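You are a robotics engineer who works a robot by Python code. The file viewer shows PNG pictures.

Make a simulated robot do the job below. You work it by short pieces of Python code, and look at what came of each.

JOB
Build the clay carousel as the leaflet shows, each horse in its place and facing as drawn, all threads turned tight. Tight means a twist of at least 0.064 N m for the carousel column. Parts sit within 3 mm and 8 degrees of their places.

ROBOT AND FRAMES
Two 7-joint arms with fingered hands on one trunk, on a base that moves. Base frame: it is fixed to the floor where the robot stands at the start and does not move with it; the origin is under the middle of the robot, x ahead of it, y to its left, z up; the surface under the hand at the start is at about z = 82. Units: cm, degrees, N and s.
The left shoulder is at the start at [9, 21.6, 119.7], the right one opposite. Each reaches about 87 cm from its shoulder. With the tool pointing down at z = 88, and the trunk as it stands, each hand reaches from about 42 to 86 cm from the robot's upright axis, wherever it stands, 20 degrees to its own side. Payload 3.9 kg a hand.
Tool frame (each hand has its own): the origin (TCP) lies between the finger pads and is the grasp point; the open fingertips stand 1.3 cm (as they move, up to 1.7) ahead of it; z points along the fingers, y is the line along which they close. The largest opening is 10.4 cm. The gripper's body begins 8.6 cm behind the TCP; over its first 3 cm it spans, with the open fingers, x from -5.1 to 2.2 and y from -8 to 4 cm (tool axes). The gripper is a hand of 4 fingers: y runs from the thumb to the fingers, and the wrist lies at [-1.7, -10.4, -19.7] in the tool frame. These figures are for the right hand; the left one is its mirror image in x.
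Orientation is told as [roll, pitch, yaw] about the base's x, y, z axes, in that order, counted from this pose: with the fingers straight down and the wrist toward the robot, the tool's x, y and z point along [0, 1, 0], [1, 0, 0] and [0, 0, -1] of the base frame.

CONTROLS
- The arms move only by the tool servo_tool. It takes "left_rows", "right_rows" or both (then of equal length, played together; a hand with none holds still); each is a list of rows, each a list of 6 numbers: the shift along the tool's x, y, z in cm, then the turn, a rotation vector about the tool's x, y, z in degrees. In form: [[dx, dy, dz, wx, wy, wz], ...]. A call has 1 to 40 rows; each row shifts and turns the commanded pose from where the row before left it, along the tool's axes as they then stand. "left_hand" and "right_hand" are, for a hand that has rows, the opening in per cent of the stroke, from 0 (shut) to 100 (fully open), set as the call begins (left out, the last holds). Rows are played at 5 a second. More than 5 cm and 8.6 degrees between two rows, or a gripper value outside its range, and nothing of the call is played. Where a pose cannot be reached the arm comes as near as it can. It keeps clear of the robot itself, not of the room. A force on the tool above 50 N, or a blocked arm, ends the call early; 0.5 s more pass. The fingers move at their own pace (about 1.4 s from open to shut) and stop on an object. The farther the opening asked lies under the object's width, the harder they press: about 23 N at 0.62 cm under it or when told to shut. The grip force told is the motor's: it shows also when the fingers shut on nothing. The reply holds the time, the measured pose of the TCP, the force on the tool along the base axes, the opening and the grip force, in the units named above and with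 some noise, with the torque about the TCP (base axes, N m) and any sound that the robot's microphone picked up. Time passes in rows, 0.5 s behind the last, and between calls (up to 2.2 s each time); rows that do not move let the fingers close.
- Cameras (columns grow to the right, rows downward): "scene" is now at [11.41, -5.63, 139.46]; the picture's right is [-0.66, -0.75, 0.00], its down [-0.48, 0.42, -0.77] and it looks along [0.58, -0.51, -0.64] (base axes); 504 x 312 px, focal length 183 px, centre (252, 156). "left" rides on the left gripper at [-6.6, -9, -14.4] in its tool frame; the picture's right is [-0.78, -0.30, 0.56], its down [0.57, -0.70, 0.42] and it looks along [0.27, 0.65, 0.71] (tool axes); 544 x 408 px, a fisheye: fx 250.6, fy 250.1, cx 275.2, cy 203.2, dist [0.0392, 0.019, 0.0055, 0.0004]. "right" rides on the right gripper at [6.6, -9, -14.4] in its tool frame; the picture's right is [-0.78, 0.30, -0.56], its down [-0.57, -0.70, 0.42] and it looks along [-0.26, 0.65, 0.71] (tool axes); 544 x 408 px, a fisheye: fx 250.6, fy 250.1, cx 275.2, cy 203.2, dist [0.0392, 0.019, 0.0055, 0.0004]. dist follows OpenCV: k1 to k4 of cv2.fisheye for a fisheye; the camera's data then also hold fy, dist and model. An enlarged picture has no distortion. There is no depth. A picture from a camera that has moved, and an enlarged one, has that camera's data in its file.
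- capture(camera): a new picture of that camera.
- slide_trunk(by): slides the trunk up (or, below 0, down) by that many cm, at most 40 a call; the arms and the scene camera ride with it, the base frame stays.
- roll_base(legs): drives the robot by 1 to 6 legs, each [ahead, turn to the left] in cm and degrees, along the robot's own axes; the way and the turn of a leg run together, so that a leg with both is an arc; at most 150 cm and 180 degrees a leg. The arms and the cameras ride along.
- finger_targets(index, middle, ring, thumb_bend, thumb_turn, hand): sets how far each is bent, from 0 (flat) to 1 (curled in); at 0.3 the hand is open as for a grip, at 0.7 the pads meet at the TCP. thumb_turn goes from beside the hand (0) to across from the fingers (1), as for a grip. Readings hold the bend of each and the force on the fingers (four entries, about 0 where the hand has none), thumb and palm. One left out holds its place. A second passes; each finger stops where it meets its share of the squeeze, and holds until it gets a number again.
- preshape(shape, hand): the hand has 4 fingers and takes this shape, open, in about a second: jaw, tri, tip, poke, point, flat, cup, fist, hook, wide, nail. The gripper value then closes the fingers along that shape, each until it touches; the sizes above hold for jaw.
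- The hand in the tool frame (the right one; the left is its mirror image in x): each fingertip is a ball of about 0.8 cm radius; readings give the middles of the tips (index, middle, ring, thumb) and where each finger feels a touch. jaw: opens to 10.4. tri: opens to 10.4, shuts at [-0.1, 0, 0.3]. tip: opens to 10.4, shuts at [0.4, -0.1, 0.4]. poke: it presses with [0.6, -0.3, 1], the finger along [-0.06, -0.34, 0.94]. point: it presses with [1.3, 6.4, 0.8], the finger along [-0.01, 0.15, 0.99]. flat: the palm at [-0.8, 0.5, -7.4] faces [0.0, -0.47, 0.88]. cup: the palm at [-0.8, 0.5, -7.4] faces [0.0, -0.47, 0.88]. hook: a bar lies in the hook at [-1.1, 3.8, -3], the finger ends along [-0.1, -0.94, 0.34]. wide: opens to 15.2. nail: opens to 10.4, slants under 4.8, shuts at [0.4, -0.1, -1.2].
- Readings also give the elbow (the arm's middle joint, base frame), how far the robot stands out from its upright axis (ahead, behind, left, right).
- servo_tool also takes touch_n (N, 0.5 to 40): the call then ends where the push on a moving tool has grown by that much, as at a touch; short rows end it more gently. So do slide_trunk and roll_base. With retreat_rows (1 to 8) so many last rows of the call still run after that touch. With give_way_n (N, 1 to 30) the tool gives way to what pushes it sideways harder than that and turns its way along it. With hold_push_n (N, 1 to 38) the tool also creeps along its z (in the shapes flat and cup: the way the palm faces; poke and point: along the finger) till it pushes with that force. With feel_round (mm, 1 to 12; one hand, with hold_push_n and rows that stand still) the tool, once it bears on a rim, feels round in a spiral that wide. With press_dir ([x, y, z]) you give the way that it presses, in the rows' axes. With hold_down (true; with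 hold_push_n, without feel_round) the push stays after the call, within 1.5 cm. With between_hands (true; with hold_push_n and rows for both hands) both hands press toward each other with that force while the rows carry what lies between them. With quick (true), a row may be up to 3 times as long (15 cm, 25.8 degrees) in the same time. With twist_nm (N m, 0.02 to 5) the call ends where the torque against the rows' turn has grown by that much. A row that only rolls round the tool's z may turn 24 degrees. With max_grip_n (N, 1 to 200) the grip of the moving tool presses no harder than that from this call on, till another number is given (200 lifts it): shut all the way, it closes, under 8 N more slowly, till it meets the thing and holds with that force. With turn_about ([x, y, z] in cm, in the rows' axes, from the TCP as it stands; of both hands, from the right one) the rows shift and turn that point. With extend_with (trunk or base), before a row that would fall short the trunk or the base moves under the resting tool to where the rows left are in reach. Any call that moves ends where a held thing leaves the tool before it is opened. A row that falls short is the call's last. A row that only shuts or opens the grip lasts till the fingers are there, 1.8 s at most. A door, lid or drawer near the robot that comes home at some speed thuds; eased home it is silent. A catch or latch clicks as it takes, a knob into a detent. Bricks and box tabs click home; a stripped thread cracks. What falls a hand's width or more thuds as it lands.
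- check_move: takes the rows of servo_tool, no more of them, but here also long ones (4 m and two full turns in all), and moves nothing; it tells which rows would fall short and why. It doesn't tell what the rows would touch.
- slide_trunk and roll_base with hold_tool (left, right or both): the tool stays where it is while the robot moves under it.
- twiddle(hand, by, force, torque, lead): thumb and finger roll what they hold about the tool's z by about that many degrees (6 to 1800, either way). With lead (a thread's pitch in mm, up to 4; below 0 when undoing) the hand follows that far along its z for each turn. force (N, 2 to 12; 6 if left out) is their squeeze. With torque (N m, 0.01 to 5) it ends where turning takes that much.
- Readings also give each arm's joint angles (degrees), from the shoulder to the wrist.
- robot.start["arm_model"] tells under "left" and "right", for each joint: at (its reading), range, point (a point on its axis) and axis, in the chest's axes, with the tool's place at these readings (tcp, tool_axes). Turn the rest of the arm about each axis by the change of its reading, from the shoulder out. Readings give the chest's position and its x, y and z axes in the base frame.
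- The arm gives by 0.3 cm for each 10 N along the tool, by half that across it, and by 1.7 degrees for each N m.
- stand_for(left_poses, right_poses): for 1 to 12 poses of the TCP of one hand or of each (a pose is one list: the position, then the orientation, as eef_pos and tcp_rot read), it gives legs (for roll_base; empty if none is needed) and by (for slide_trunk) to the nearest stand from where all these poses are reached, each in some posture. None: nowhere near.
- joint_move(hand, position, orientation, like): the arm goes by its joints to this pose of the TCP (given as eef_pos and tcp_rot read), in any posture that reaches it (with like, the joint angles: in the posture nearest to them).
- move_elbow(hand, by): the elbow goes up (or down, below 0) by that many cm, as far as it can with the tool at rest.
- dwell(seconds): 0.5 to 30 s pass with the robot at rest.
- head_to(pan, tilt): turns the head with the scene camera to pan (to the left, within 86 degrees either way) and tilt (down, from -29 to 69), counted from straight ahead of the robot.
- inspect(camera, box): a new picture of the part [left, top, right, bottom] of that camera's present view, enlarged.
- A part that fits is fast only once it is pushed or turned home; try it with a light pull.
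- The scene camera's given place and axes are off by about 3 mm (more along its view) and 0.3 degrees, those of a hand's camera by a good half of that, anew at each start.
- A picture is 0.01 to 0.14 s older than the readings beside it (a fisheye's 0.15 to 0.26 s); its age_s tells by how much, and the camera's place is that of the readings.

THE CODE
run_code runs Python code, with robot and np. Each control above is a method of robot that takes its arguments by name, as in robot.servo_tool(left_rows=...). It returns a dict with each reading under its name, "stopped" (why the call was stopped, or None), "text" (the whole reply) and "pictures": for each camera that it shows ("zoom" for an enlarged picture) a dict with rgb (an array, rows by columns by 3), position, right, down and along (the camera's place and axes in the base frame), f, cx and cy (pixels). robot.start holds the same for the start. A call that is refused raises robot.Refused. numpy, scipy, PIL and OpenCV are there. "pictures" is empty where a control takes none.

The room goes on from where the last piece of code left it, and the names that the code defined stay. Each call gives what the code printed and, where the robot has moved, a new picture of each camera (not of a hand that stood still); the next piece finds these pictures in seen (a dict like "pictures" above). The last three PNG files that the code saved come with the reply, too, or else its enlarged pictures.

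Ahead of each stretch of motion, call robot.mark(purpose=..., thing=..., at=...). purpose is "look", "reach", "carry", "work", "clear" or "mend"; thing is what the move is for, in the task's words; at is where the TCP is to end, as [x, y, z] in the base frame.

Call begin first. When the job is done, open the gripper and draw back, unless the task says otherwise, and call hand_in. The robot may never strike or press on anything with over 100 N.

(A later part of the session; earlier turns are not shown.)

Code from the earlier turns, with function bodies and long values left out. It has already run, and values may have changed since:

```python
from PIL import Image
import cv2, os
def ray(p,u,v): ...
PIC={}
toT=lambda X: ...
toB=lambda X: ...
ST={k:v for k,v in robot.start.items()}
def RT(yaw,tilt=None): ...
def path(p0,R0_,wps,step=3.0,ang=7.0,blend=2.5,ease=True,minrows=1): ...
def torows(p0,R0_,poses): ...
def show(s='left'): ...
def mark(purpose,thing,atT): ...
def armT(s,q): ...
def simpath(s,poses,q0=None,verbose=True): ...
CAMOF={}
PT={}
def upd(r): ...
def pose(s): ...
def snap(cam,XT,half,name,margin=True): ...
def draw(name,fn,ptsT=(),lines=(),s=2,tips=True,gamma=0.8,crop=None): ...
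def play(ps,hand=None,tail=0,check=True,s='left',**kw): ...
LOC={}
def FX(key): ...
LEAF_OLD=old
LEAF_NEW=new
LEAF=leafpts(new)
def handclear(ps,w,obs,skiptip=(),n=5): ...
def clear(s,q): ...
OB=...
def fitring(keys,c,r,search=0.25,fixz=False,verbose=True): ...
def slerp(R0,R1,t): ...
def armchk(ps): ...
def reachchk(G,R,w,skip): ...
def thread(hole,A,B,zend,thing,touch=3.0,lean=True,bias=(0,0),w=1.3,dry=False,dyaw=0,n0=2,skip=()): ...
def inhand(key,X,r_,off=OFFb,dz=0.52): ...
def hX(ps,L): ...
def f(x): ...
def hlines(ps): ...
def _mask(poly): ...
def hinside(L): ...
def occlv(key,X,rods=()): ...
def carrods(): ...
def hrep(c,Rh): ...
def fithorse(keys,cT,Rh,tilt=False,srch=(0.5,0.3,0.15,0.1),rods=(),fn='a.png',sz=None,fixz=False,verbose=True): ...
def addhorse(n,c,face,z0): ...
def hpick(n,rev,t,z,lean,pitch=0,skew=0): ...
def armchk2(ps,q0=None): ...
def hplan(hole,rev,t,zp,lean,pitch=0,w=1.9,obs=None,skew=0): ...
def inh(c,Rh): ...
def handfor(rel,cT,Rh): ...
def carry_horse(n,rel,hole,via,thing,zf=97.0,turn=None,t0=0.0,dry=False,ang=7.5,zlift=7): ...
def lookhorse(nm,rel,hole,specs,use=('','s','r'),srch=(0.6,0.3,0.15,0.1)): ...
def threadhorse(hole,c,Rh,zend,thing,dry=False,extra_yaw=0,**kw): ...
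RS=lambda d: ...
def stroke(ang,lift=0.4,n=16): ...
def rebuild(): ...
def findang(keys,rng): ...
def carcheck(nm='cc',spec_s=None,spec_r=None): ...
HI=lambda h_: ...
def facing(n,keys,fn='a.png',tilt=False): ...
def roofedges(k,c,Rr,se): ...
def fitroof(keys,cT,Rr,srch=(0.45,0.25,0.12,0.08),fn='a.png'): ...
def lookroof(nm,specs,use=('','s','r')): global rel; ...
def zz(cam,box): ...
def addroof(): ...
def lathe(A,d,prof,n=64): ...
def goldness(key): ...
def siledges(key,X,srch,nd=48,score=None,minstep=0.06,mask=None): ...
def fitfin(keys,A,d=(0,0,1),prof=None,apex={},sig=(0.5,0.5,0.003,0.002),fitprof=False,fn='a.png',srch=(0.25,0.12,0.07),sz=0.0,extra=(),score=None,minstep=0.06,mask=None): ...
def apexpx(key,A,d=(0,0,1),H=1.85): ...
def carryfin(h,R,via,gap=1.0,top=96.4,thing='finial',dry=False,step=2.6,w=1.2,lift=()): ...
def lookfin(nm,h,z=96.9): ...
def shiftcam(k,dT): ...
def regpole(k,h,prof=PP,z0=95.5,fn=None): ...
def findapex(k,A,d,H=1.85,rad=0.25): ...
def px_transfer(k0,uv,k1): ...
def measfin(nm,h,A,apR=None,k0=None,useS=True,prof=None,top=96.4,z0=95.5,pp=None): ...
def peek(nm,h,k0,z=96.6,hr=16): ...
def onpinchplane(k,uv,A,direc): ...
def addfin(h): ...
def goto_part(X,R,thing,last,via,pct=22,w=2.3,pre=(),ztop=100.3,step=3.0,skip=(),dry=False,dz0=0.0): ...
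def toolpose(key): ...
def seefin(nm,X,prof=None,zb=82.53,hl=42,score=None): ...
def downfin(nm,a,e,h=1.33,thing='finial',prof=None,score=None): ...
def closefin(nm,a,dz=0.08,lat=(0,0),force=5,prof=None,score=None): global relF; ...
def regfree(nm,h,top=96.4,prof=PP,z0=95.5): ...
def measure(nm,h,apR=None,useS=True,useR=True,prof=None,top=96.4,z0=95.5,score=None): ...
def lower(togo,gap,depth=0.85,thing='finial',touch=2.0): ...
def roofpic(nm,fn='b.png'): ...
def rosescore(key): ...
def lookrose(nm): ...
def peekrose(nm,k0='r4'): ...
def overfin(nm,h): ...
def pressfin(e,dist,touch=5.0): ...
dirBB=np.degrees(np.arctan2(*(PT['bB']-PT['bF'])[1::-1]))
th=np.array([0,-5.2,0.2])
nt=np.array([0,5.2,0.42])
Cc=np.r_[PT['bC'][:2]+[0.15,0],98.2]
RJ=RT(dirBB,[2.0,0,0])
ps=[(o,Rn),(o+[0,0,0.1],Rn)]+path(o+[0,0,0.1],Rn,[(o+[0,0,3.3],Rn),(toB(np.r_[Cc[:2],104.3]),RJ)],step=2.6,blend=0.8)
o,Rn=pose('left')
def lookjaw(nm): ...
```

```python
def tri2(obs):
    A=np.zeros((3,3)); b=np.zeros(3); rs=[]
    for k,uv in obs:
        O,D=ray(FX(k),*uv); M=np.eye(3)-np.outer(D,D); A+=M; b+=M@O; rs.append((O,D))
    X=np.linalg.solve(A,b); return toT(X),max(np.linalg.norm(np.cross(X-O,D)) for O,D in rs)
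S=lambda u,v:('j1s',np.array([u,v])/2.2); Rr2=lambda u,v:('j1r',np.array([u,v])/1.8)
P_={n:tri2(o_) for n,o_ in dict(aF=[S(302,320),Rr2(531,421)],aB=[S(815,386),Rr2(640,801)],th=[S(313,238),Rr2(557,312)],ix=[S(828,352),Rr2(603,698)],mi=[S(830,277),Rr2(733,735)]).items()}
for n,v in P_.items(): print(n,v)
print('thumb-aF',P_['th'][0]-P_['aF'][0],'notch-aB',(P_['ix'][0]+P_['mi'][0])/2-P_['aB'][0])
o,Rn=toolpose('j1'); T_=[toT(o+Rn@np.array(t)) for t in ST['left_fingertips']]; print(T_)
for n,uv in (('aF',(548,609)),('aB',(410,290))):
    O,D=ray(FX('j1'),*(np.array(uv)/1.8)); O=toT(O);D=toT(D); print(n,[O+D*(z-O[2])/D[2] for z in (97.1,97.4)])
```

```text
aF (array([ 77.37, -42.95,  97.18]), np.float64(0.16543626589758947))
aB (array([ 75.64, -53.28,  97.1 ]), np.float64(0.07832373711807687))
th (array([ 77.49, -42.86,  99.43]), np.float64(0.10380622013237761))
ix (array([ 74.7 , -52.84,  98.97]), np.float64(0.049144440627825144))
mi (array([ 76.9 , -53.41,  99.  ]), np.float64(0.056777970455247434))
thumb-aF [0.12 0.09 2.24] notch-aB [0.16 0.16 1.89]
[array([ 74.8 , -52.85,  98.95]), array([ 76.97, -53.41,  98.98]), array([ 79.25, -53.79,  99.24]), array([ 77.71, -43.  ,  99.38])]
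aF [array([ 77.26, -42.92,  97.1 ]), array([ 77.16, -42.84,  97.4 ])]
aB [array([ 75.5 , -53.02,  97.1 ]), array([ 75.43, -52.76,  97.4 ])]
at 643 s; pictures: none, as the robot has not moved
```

```python
o,Rn=pose('left'); ex=toB(np.array([-0.22,-0.05,0])); mark('work','finials',toT(o+ex)-[0,0,2]); ST['left_touch']=None
zs=[0.35,0.8,1.2,1.45]+list(1.45+0.08*np.arange(1,11))
r=play([(o+ex*min(1,(i+1)/2)-[0,0,z],Rn) for i,z in enumerate(zs)],touch_n=1.8,check=False); print('sank %.2f'%(o[2]-pose('left')[0][2]),ST['left_fingertips'],ST['left_finger forces'],ST['left_touch'])
lookjaw('j2'); c,Rr=roofpic('j2x',fn='c.png')
```

```text
left t=644.3 T [ 76.63 -48.22  98.31] rpyT [  0.05   2.   -99.52] w 8.83 gf 0.0 F [0.6, -0.5, 1.1] M [0.01, -0.01, 0.02] stop: stopped in row 6 (left hand): the force on the tool changed by as much as was asked; the commanded pose now lies on the row's line, as far along as the tool got
["stopped in row 6 (left hand): the force on the tool changed by as much as was asked; the commanded pose now lies on the row's line, as far along as the tool got"]
sank 1.20 [[-1.15, 5.02, 0.41], [1.09, 5.21, 0.37], [3.4, 5.19, 0.12], [0.03, -5.28, 0.3]] [0.0, 0.6, 0.1, 0.1, 0.7, 0.0] [None, [0.68, 5.37, 1.33], None, [-0.01, -5.16, 1.05]]
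roof [ 76.48 -48.18  95.52] angle 81.83 lean [0.16 0.28] inl ['72/93', '83/102'] dz [ 0.04 -0.35]
at 644 s; pictures: scene, left, a.png, b.png, c.png
```

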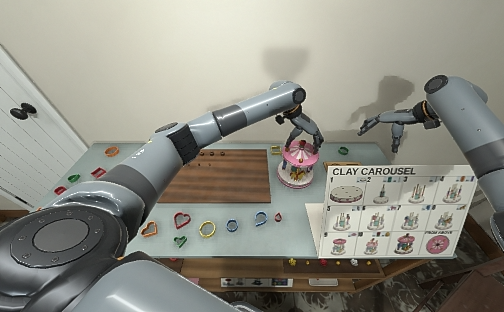

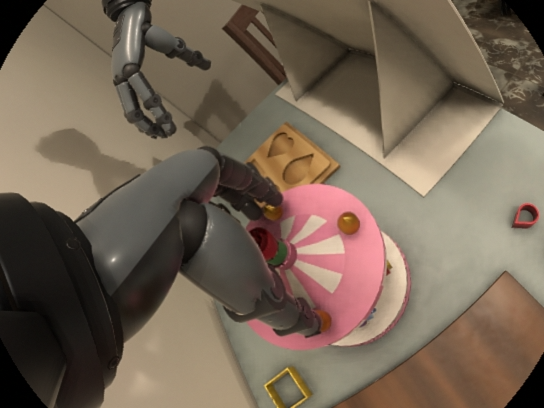

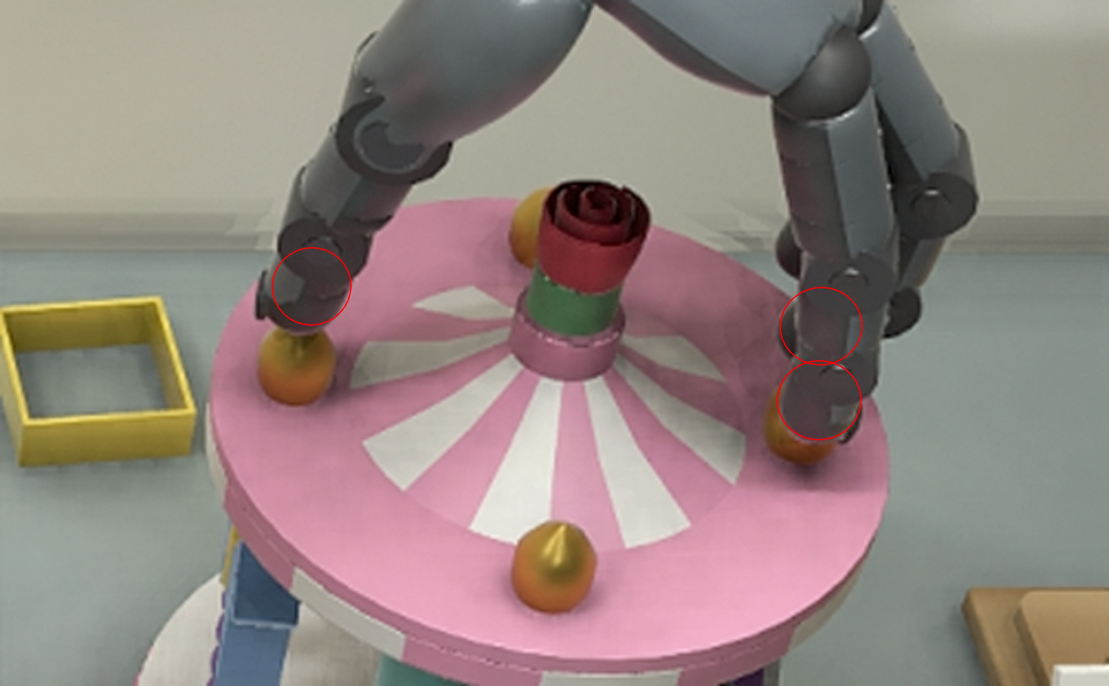

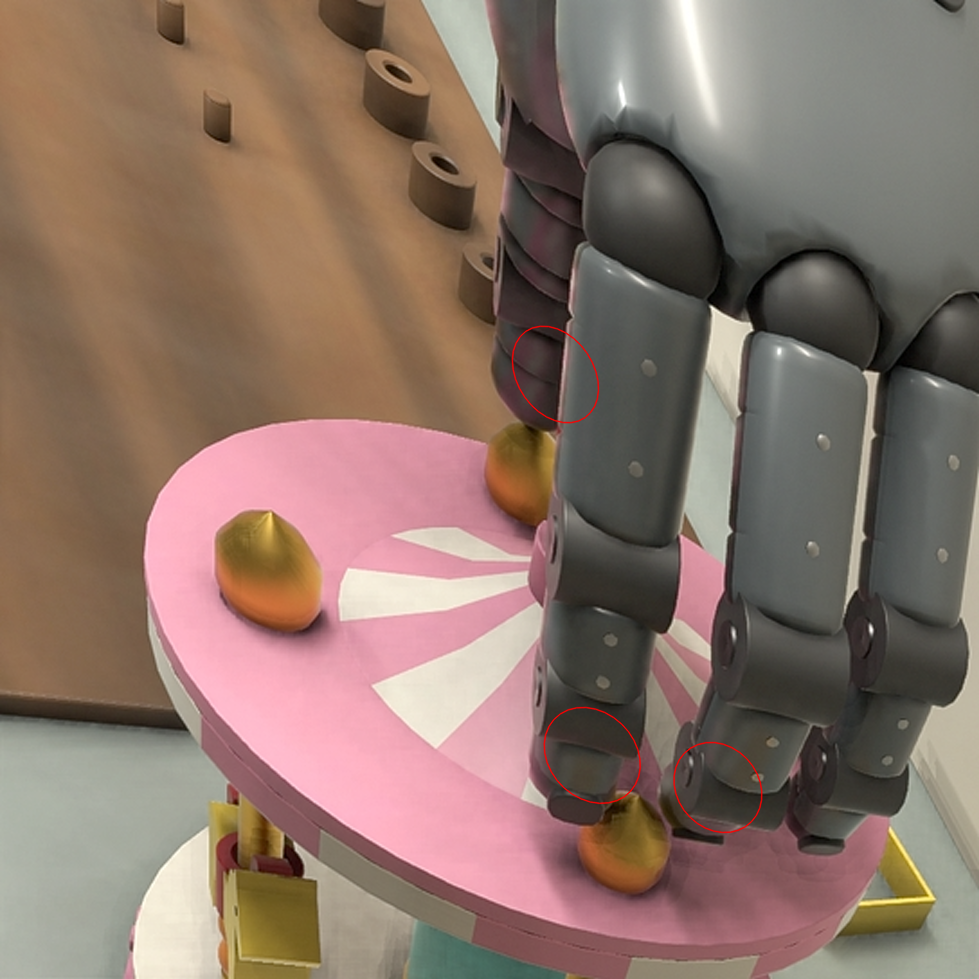

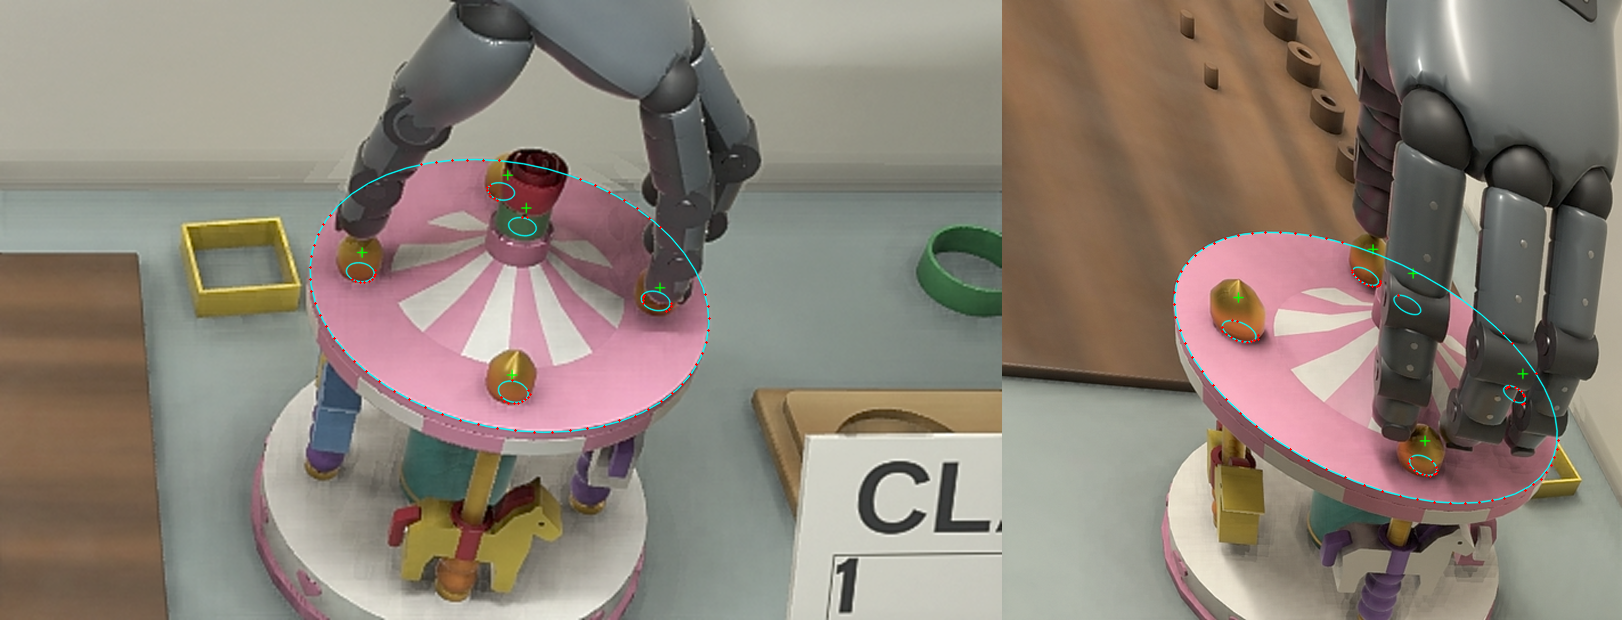

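```python
o,Rn=pose('left'); ST['left_touch']=None
r=play([(o-[0,0,0.07*(i+1)],Rn) for i in range(11)],touch_n=11,check=False); print('sank %.2f'%(o[2]-pose('left')[0][2]),ST['left_fingertips'],ST['left_finger forces'],ST['left_touch'])
lookjaw('j3'); c,Rr=roofpic('j3x',fn='c.png')
```

```text
left t=647.0 T [ 76.63 -48.3   98.26] rpyT [  0.45   1.56 -99.45] w 9.01 gf 0.1 F [1.3, -0.8, 10.8] M [0.05, -0.1, 0.08] stop: None
sank 0.05 [[-1.15, 5.02, 0.41], [1.09, 5.21, 0.37], [3.4, 5.19, 0.12], [0.03, -5.28, 0.3]] [0.1, 5.5, 0.0, 0.0, 6.4, 0.1] [None, [0.72, 5.31, 1.26], None, [0.13, -5.27, 0.96]]
roof [ 76.45 -48.18  95.53] angle 81.67 lean [0.17 0.11] inl ['76/91', '89/99'] dz [ 0.03 -0.28]
at 647 s; pictures: scene, a.png, b.png, c.png
```

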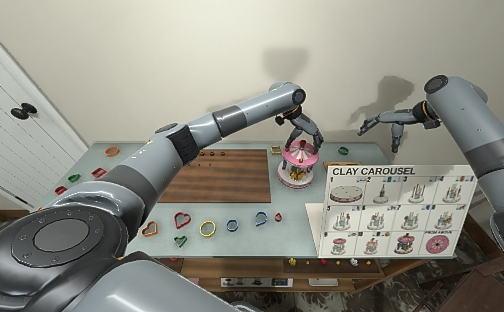

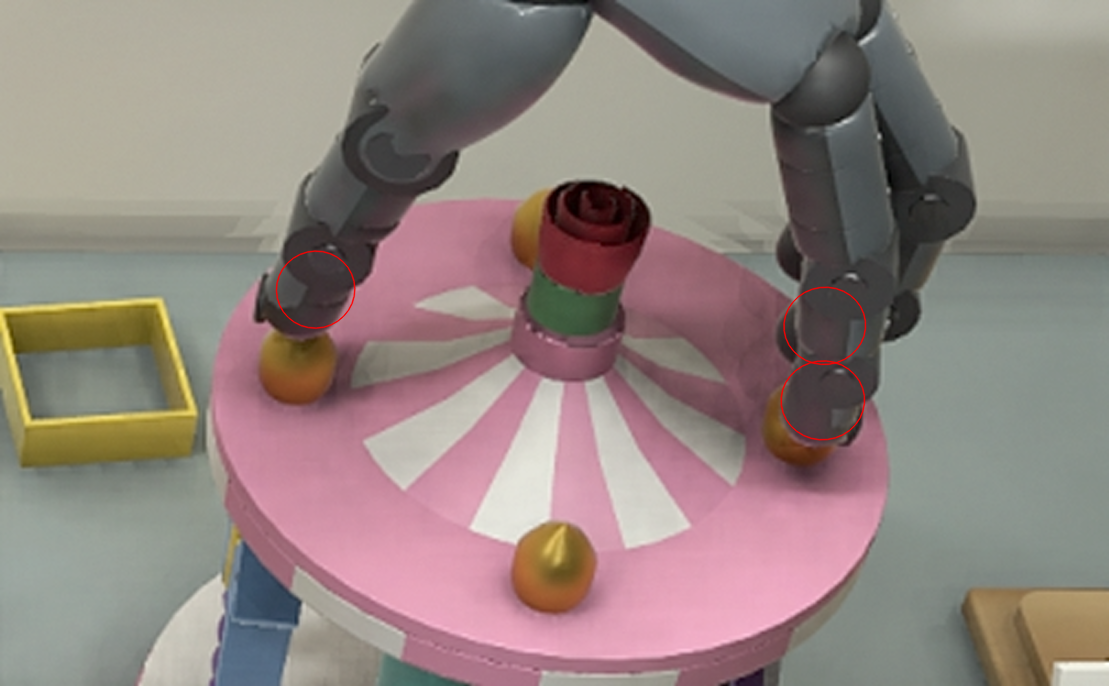

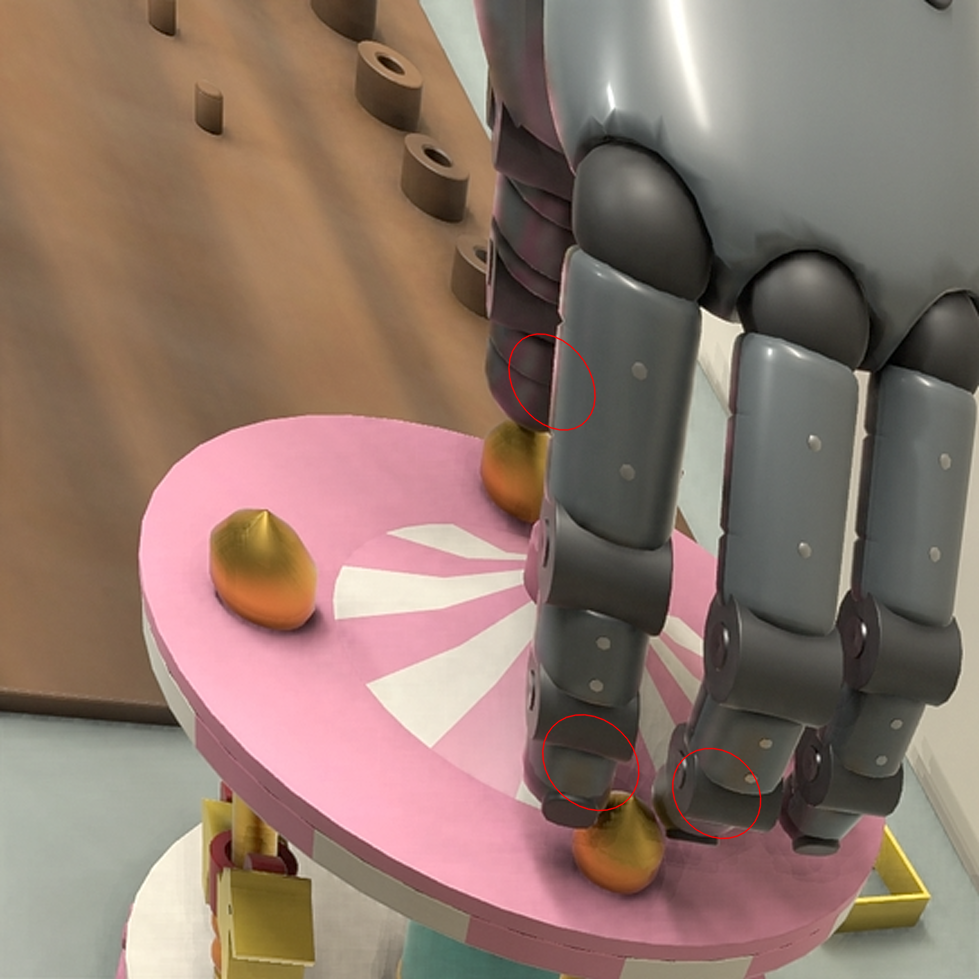

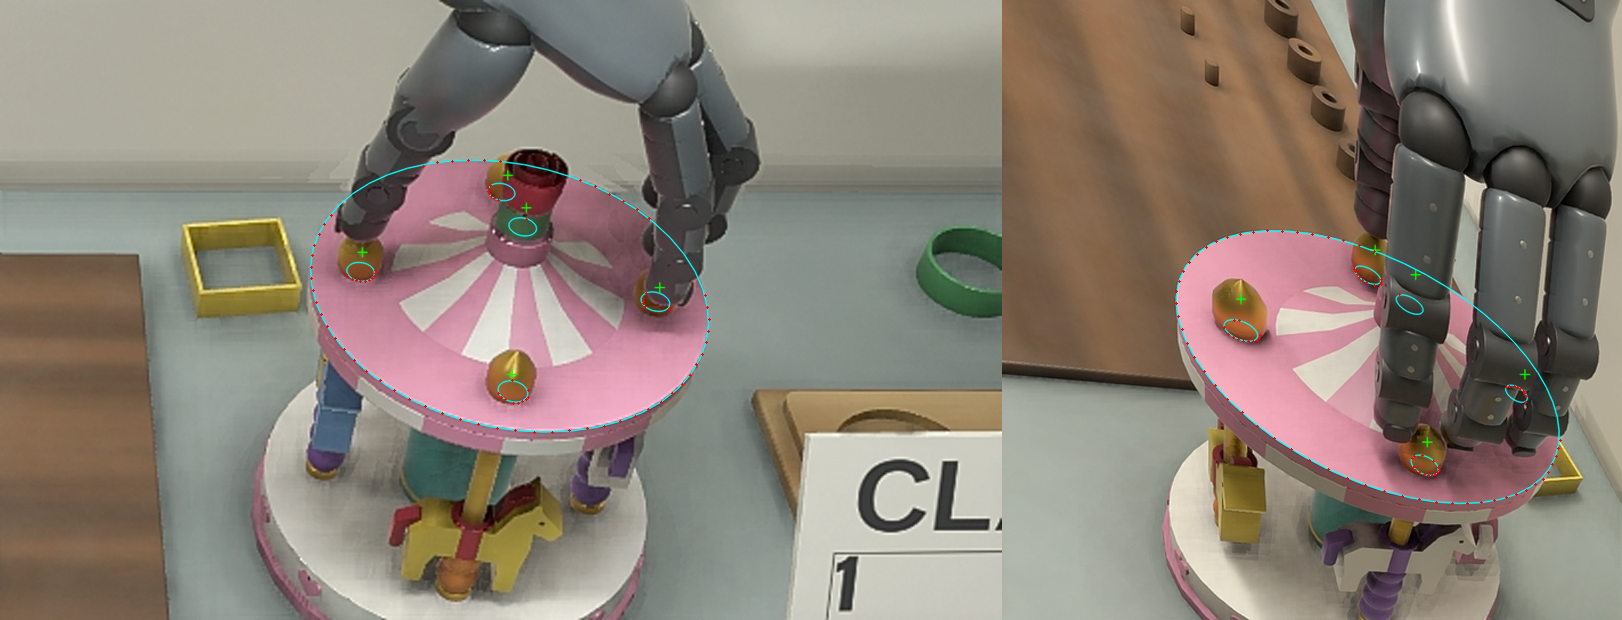

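```python
o,Rn=pose('left'); ST['left_touch']=None
r=play([(o-[0,0,0.09*(i+1)],Rn) for i in range(6)],touch_n=8,check=False); print('sank %.2f'%(o[2]-pose('left')[0][2]),ST['left_fingertips'],ST['left_finger forces'],ST['left_touch'])
c,Rr=roofpic('j4x',fn='c.png')
print(LEAF_OLD,LEAF_NEW if 'LEAF_NEW' in globals() else None)
```

```text
left t=648.6 T [ 76.53 -48.27  98.25] rpyT [  0.76   1.47 -99.45] w 8.99 gf 0.1 F [1.7, -0.4, 18.4] M [0.1, -0.19, 0.09] stop: None
sank 0.01 [[-1.15, 5.02, 0.41], [1.09, 5.21, 0.37], [3.4, 5.19, 0.12], [0.03, -5.28, 0.3]] [0.0, 8.1, 0.0, 0.0, 11.1, 0.0] [None, [0.65, 5.38, 1.17], None, [0.08, -5.18, 0.94]]
roof [ 76.43 -48.15  95.56] angle 81.64 lean [0.27 0.09] inl ['81/93', '89/101'] dz [ 0.03 -0.24]
{'foot': array([ 64.03, -44.55,  82.3 ]), 'BL': array([ 45.15, -44.75,  82.3 ]), 'BR': array([ 45.12, -86.92,  82.3 ]), 'TL': array([ 58.71, -43.77, 110.  ]), 'TR': array([ 58.45, -83.92, 110.  ])} {'foot': array([ 61.89, -49.74,  82.3 ]), 'BL': array([ 42.83, -50.13,  82.3 ]), 'BR': array([ 43.39, -92.41,  82.3 ]), 'TL': array([ 56.64, -48.87, 110.  ])}
at 649 s; pictures: scene, c.png
```

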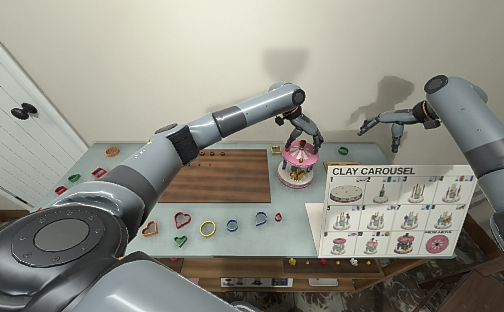

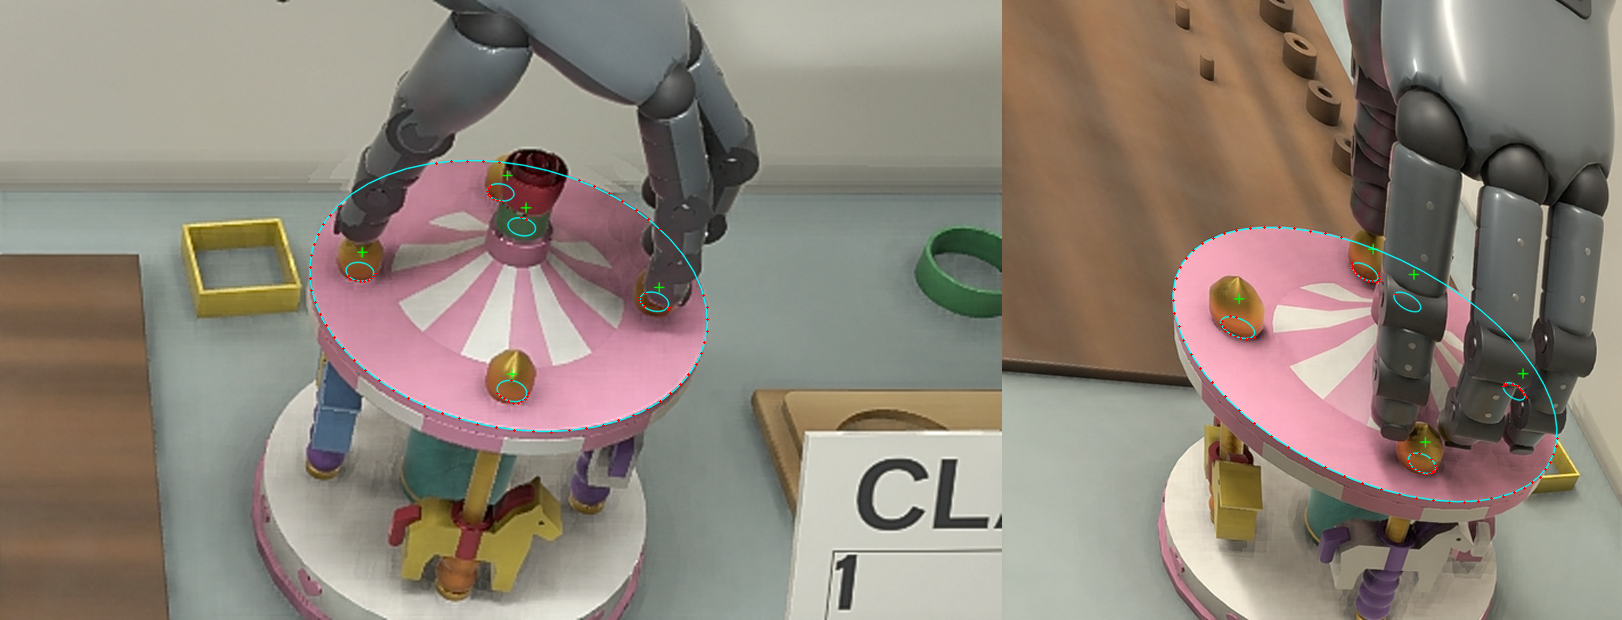

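```python
c=robot.capture(camera='scene')['pictures']['scene']; PIC['Z0']=c; CAMOF['Z0']='scene'
L=LEAF_NEW; L_=dict(L); L_['TR']=L['TL']+(LEAF_OLD['TR']-LEAF_OLD['TL'])+[0.55,0,0]
draw('Z0','a.png',[L_[k] for k in L_]+[LEAF_OLD[k] for k in LEAF_OLD],s=3,tips=False)
snap('scene',L['TL'],14,'Z1'); draw('Z1','b.png',[L['TL']],s=1.5,tips=False)
snap('left',[55,-56,95],150,'Z2'); draw('Z2','c.png',[L['TL'],L['foot'],L['BL']],s=1.5,tips=False)
print(LEAF.shape,ST['left_joint angles'],ST['right_joint angles'],clear('right',np.array(ST['right_joint angles'])))
print([ (j['range']) for j in robot.start['arm_model']['left']['joints']] if 'joints' in robot.start['arm_model']['left'] else robot.start['arm_model']['left'])
```

```text
(880, 3) [62.0, 37.0, -47.6, 74.6, 87.3, -69.4, -36.3] [71.2, 34.0, -39.0, 46.2, 85.2, -73.2, -42.2] {'fore': np.float64(6.642932523136164), 'wr': np.float64(10.955759030157228), 'hand': np.float64(10.636849790447915), 'cam': np.float64(7.448105797306876), 'fing': np.float64(11.151534559306105)}
{'at': [103.73, 46.78, -66.74, 93.03, -103.61, 89.45, -111.72], 'range': [[-66.0, 170.0], [-23.0, 147.0], [-147.0, 147.0], [2.0, 144.0], [-164.0, 164.0], [-115.0, 115.0], [-172.0, 172.0]], 'point': [[6.98, 15.37, 0.01], [8.98, 21.57, 2.43], [16.31, 25.13, 5.41], [34.44, 30.74, 13.05], [40.3, 21.69, 16.46], [42.73, -2.11, 18.0], [46.04, -2.11, 13.61]], 'axis': [[0.0, -0.9554, -0.2954], [-0.2375, -0.2869, 0.928], [-0.8447, -0.4108, -0.3432], [0.4077, -0.0782, -0.9098], [-0.3018, 0.9288, -0.2151], [0.7417, 0.3705, 0.5591], [-0.6019, -0.0002, 0.7986]], 'slides': [False, False, False, False, False, False, False], 'tcp': [53.17, -3.79, -1.65], 'tool_axes': [[-0.0005, 1.0, -0.0001], [1.0, 0.0005, 0.0001], [0.0001, -0.0001, -1.0]], 'A': array([[ 0.  , -0.96, -0.3 ],
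       [-0.24, -0.29,  0.93],
       [-0.84, -0.41, -0.34],
       [ 0.41, -0.08, -0.91],
       [-0.3 ,  0.93, -0.22],
       [ 0.74,  0.37,  0.56],
       [-0.6 , -0.  ,  0.8 ]]), 'P': array([[ 6.98, 15.37,  0.01],
       [ 8.98, 21.57,  2.43],
       [16.31, 25.13,  5.41],
       [34.44, 30.74, 13.05],
       [40.3 , 21.69, 16.46],
       [42.73, -2.11, 18.  ],
       [46.04, -2.11, 13.61]])}
at 649 s; pictures: a.png, b.png, c.png
```

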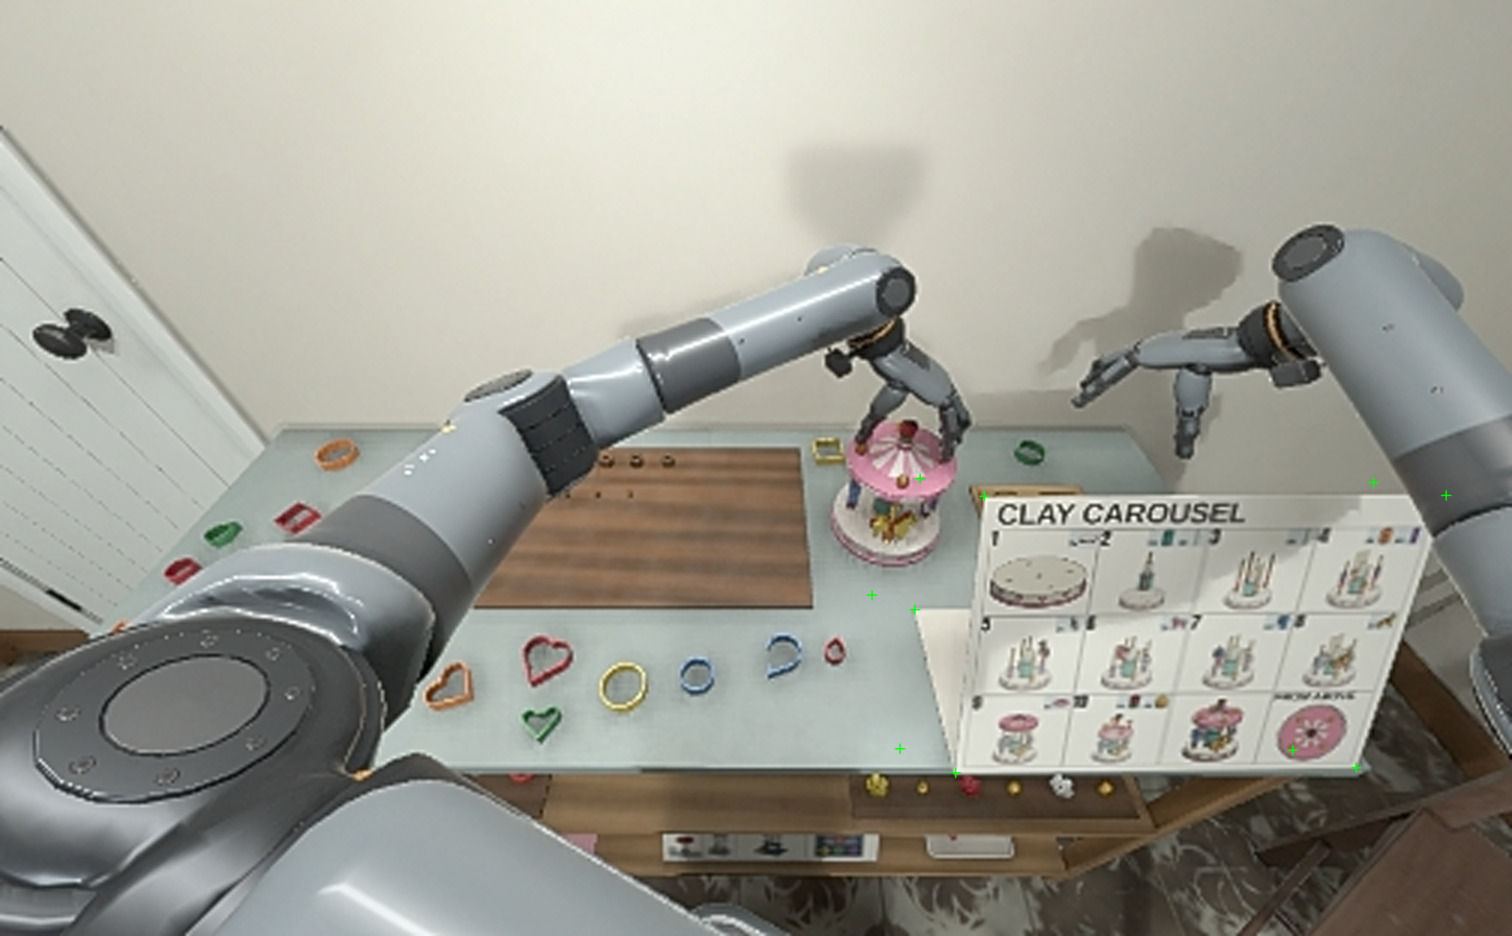

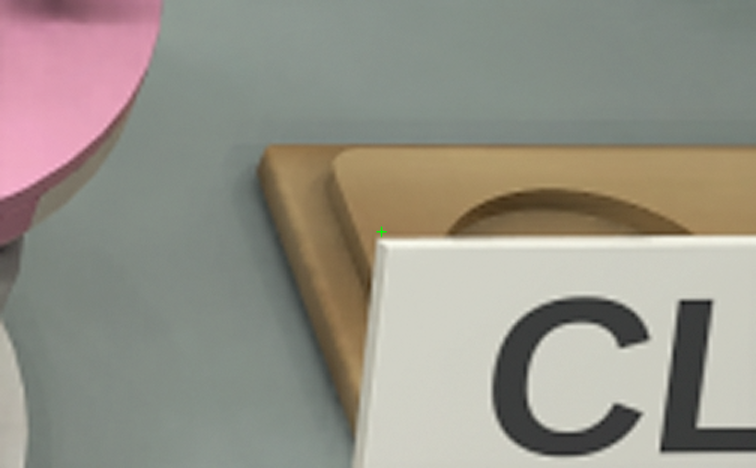

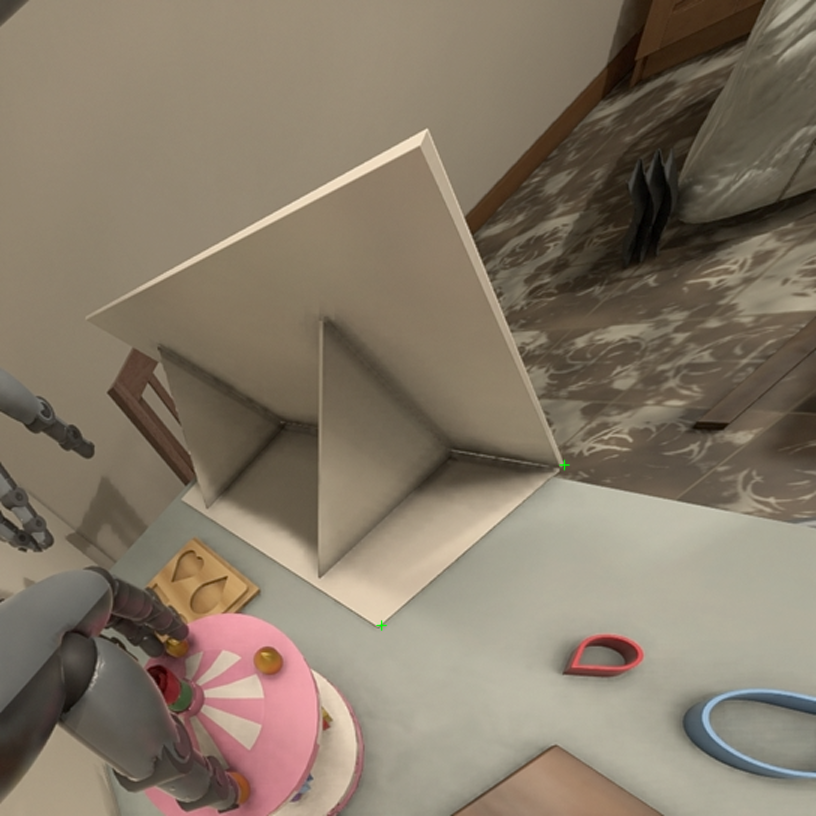

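```python
TL,e1=tri2([('Z1',np.array([380,240])/1.5),('Z2',np.array([427,130])/1.5)]); print('TL',TL,e1)
def onplane(k,uv,P0,n):
    O,D=ray(FX(k),*uv); O=toT(O);D=toT(D); return O+D*((P0-O)@n)/(D@n)
BL=LEAF_NEW['BL']; BR=LEAF_NEW['BR']; ew=(BR-BL)/np.linalg.norm(BR-BL); up_=TL-BL; up_-=ew*(up_@ew); hgt=np.linalg.norm(up_); up_/=hgt; nb=np.cross(up_,ew)*-1
print('up',up_,hgt,'n',nb,'tilt',np.degrees(np.arcsin(up_[0])))
print('TR',onplane('Z2',np.array([88,318])/1.5,BL,nb),'rib top',onplane('Z2',np.array([322,318])/1.5,BL,nb),'rib foot',onplane('Z2',np.array([320,575])/1.5,np.array([0,0,82.3]),np.array([0,0,1.])))
print('foot',onplane('Z2',np.array([381,627])/1.5,np.array([0,0,82.2]),np.array([0,0,1.])),'BL',onplane('Z2',np.array([563,470])/1.5,np.array([0,0,82.2]),np.array([0,0,1.])))
print(LEAF[::80])
```

```text
TL [ 58.04 -49.81 108.39] 0.0813757734152569
up [0.5  0.01 0.86] 30.20375195716241 n [-0.86 -0.01  0.5 ] tilt 30.252571259892253
TR [ 58.48 -91.78 108.19] rib top [ 54.6  -59.15 102.29] rib foot [ 60.98 -58.42  82.3 ]
foot [ 62.01 -49.7   82.2 ] BL [ 43.2  -49.93  82.2 ]
[[ 42.83 -50.13  82.3 ]
 [ 44.02 -85.46  83.76]
 [ 45.37 -77.46  86.67]
 [ 46.72 -69.47  89.59]
 [ 48.07 -61.47  92.51]
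 [ 49.42 -53.47  95.42]
 [ 50.62 -88.8   96.88]
 [ 51.97 -80.8   99.79]
 [ 53.32 -72.8  102.71]
 [ 54.67 -64.8  105.63]
 [ 56.02 -56.8  108.54]]
at 649 s; pictures: none, as the robot has not moved
```

```python
o,Rn=pose('left'); RE=RT(-85,[0,0,0]); E_=np.array([78,-24,103.5])
wps=[(o+[0,0,7.8],Rn),(toB(np.array([77.5,-36,106.5])),slerp(Rn,RE,0.5)),(toB(E_),RE)]
ps=[(o+[0,0,z],Rn) for z in (0.4,0.9,1.5)]+path(o+[0,0,1.5],Rn,wps,step=2.6,blend=2.0)
simpath('left',ps); mark('clear','carousel',E_); ST['left_touch']=None
r=play(ps[:3],check=False,hand=85) if False else None
r=play(ps,tail=1)
X=PT['bC']+[0,0,7]; snap('scene',X,48,'y1s'); snap('right',X,80,'y1r'); snap('left',X,80,'y1')
LOC['y1s']=LOC['f1s']; LOC['y1r']=LOC['f1r']
draw('y1s','a.png',s=2.2,tips=False); draw('y1r','b.png',s=1.8,tips=False); draw('y1','c.png',s=1.8,tips=False)
```

```text
ikerr 0.01 {'fore': 14.8, 'wr': 16.5, 'hand': 17.0, 'cam': 15.4, 'fing': 17.2, 'parts': 12.9, 'wall': 14.7, 'elbowdeg': 74.6} q [ 38.  74. -27. 100. 102. -69. -34.]
left t=652.6 T [ 78.04 -23.79 102.71] rpyT [ -0.35   0.9  -85.22] w 8.94 gf 0.1 F [-0.6, -0.1, 0.2] M [0.03, -0.02, 0.0] stop: None
at 653 s; pictures: scene, left, a.png, b.png, c.png
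```

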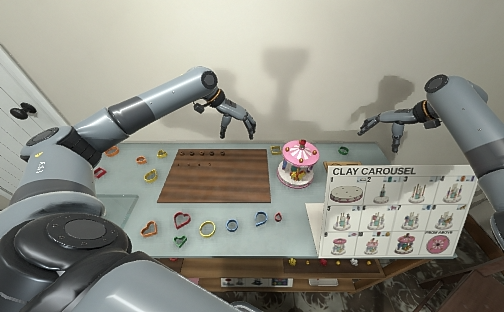

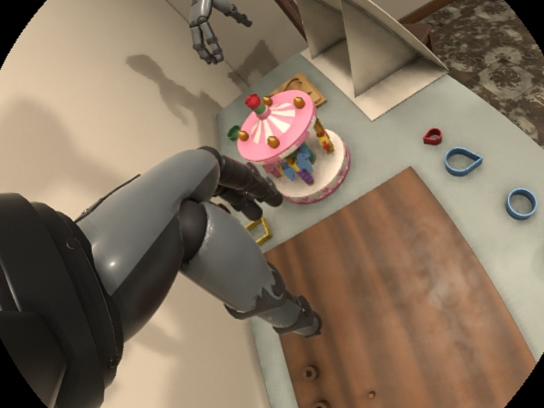

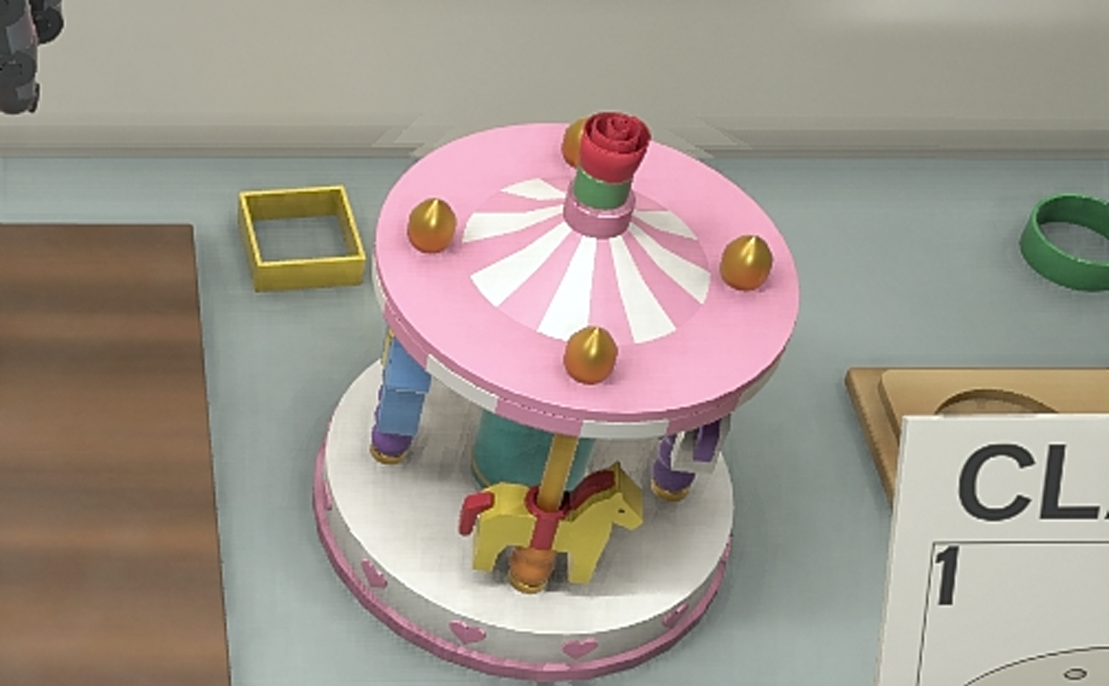

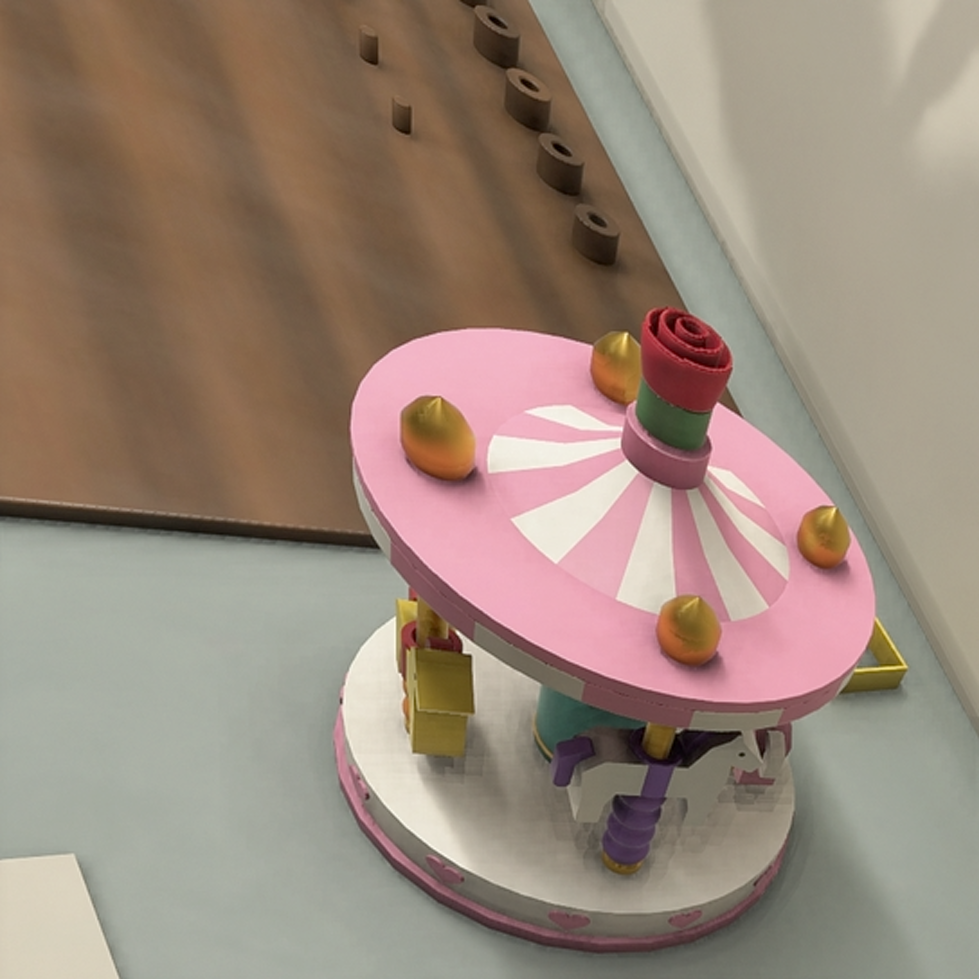

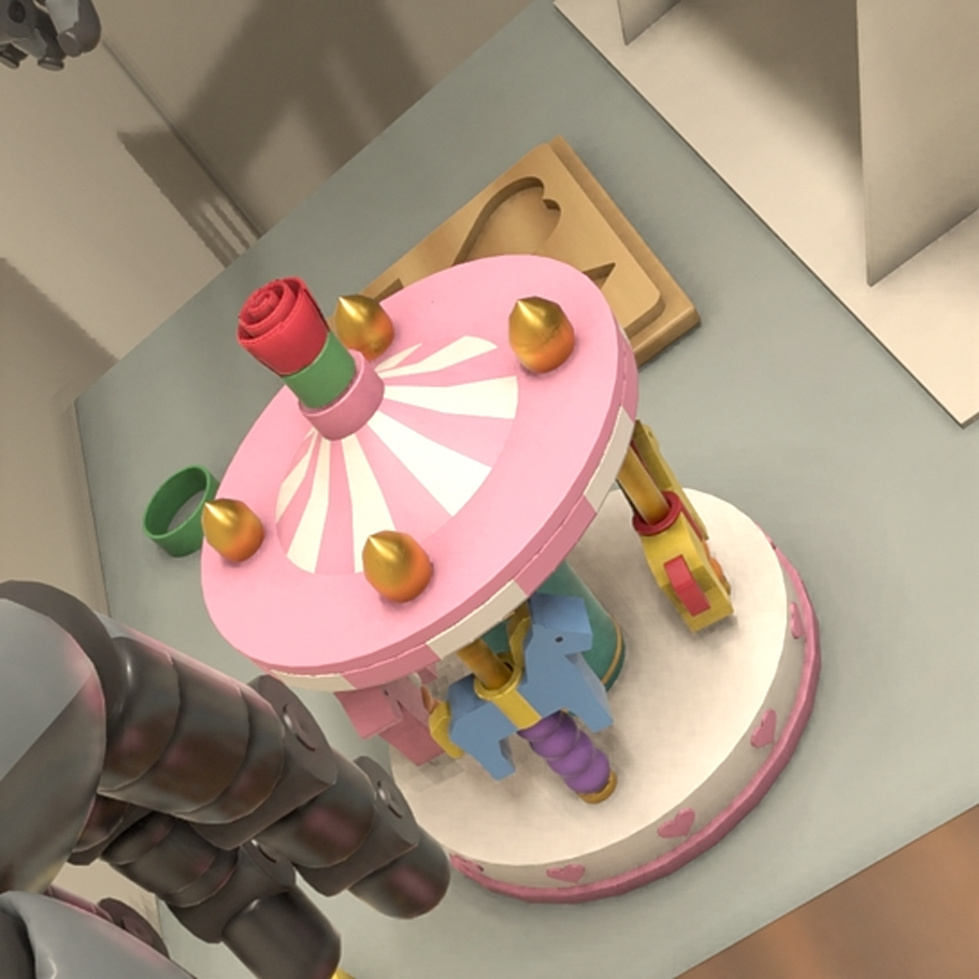

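```python
X=PT['bC']+[0,0,4]; snap('scene',X,30,'y2s'); snap('right',X,45,'y2r'); snap('left',X,48,'y2')
LOC['y2s']=LOC['f1s'].copy(); LOC['y2r']=LOC['f1r'].copy()
def circfit(k,z,r_):
    return fitring([k],np.r_[PT['bC'][:2],z],r_,0.45,fixz=True,verbose=False)
for k,k2 in (('y1s','y2s'),('y1r','y2r'),('y1','y2')):
    c_,r_=circfit(k,95.55,7.0); print(k,c_,r_); sh=np.r_[PT['bC'][:2],95.55]-c_
    shiftcam(k2,sh); shiftcam(k,sh)
ims=[]
for n,keys in (('yh',['y2s','y2r','y2']),('bh',['y2','y2s']),('wh',['y2r','y2s']),('ph',['y2','y2r'])):
    try:
        facing(n,keys,fn='t_%s.png'%n); im=np.array(Image.open('t_%s.png'%n))[...,:3]; ims.append(cv2.resize(im,(int(im.shape[1]*400/im.shape[0]),400)))
    except Exception as ex: print(n,ex)
W=max(i.shape[1] for i in ims); Image.fromarray(np.vstack([np.pad(i,((0,0),(0,W-i.shape[1]),(0,0))) for i in ims])).save('a.png'); print(W)
draw('y2','b.png',s=1.8,tips=False); draw('y2r','c.png',s=1.8,tips=False);
```

```text
y1s [ 76.5  -48.21  95.55] 6.985032881499493
y1r [ 76.39 -48.67  95.55] 6.905814475029563
y1 [ 76.64 -48.07  95.55] 6.96344328227351
horse foot [ 71.37 -47.19  85.63] facing -99.0 lean [0. 0.] inl ['108/152', '75/119', '112/129'] dz [-0.06  0.18  0.  ]
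yh facing err 0.8 off [0.05 0.05]
horse foot [ 77.24 -42.78  87.97] facing 170.1 lean [0. 0.] inl ['116/151', '52/79'] dz [ 0.01 -0.08]
bh facing err -0.1 off [-0.09  0.21]
horse foot [ 75.6  -53.14  87.86] facing -8.7 lean [-0. -0.] inl ['92/123', '37/44'] dz [ 0.1  -0.01]
wh facing err 1.0 off [0.03 0.11]
horse foot [ 81.56 -48.77  85.57] facing 83.9 lean [ 0. -0.] inl ['52/75', '29/48'] dz [ 0.   -0.04]
ph facing err 3.7 off [-0.02  0.22]
1200
at 653 s; pictures: a.png, b.png, c.png
```

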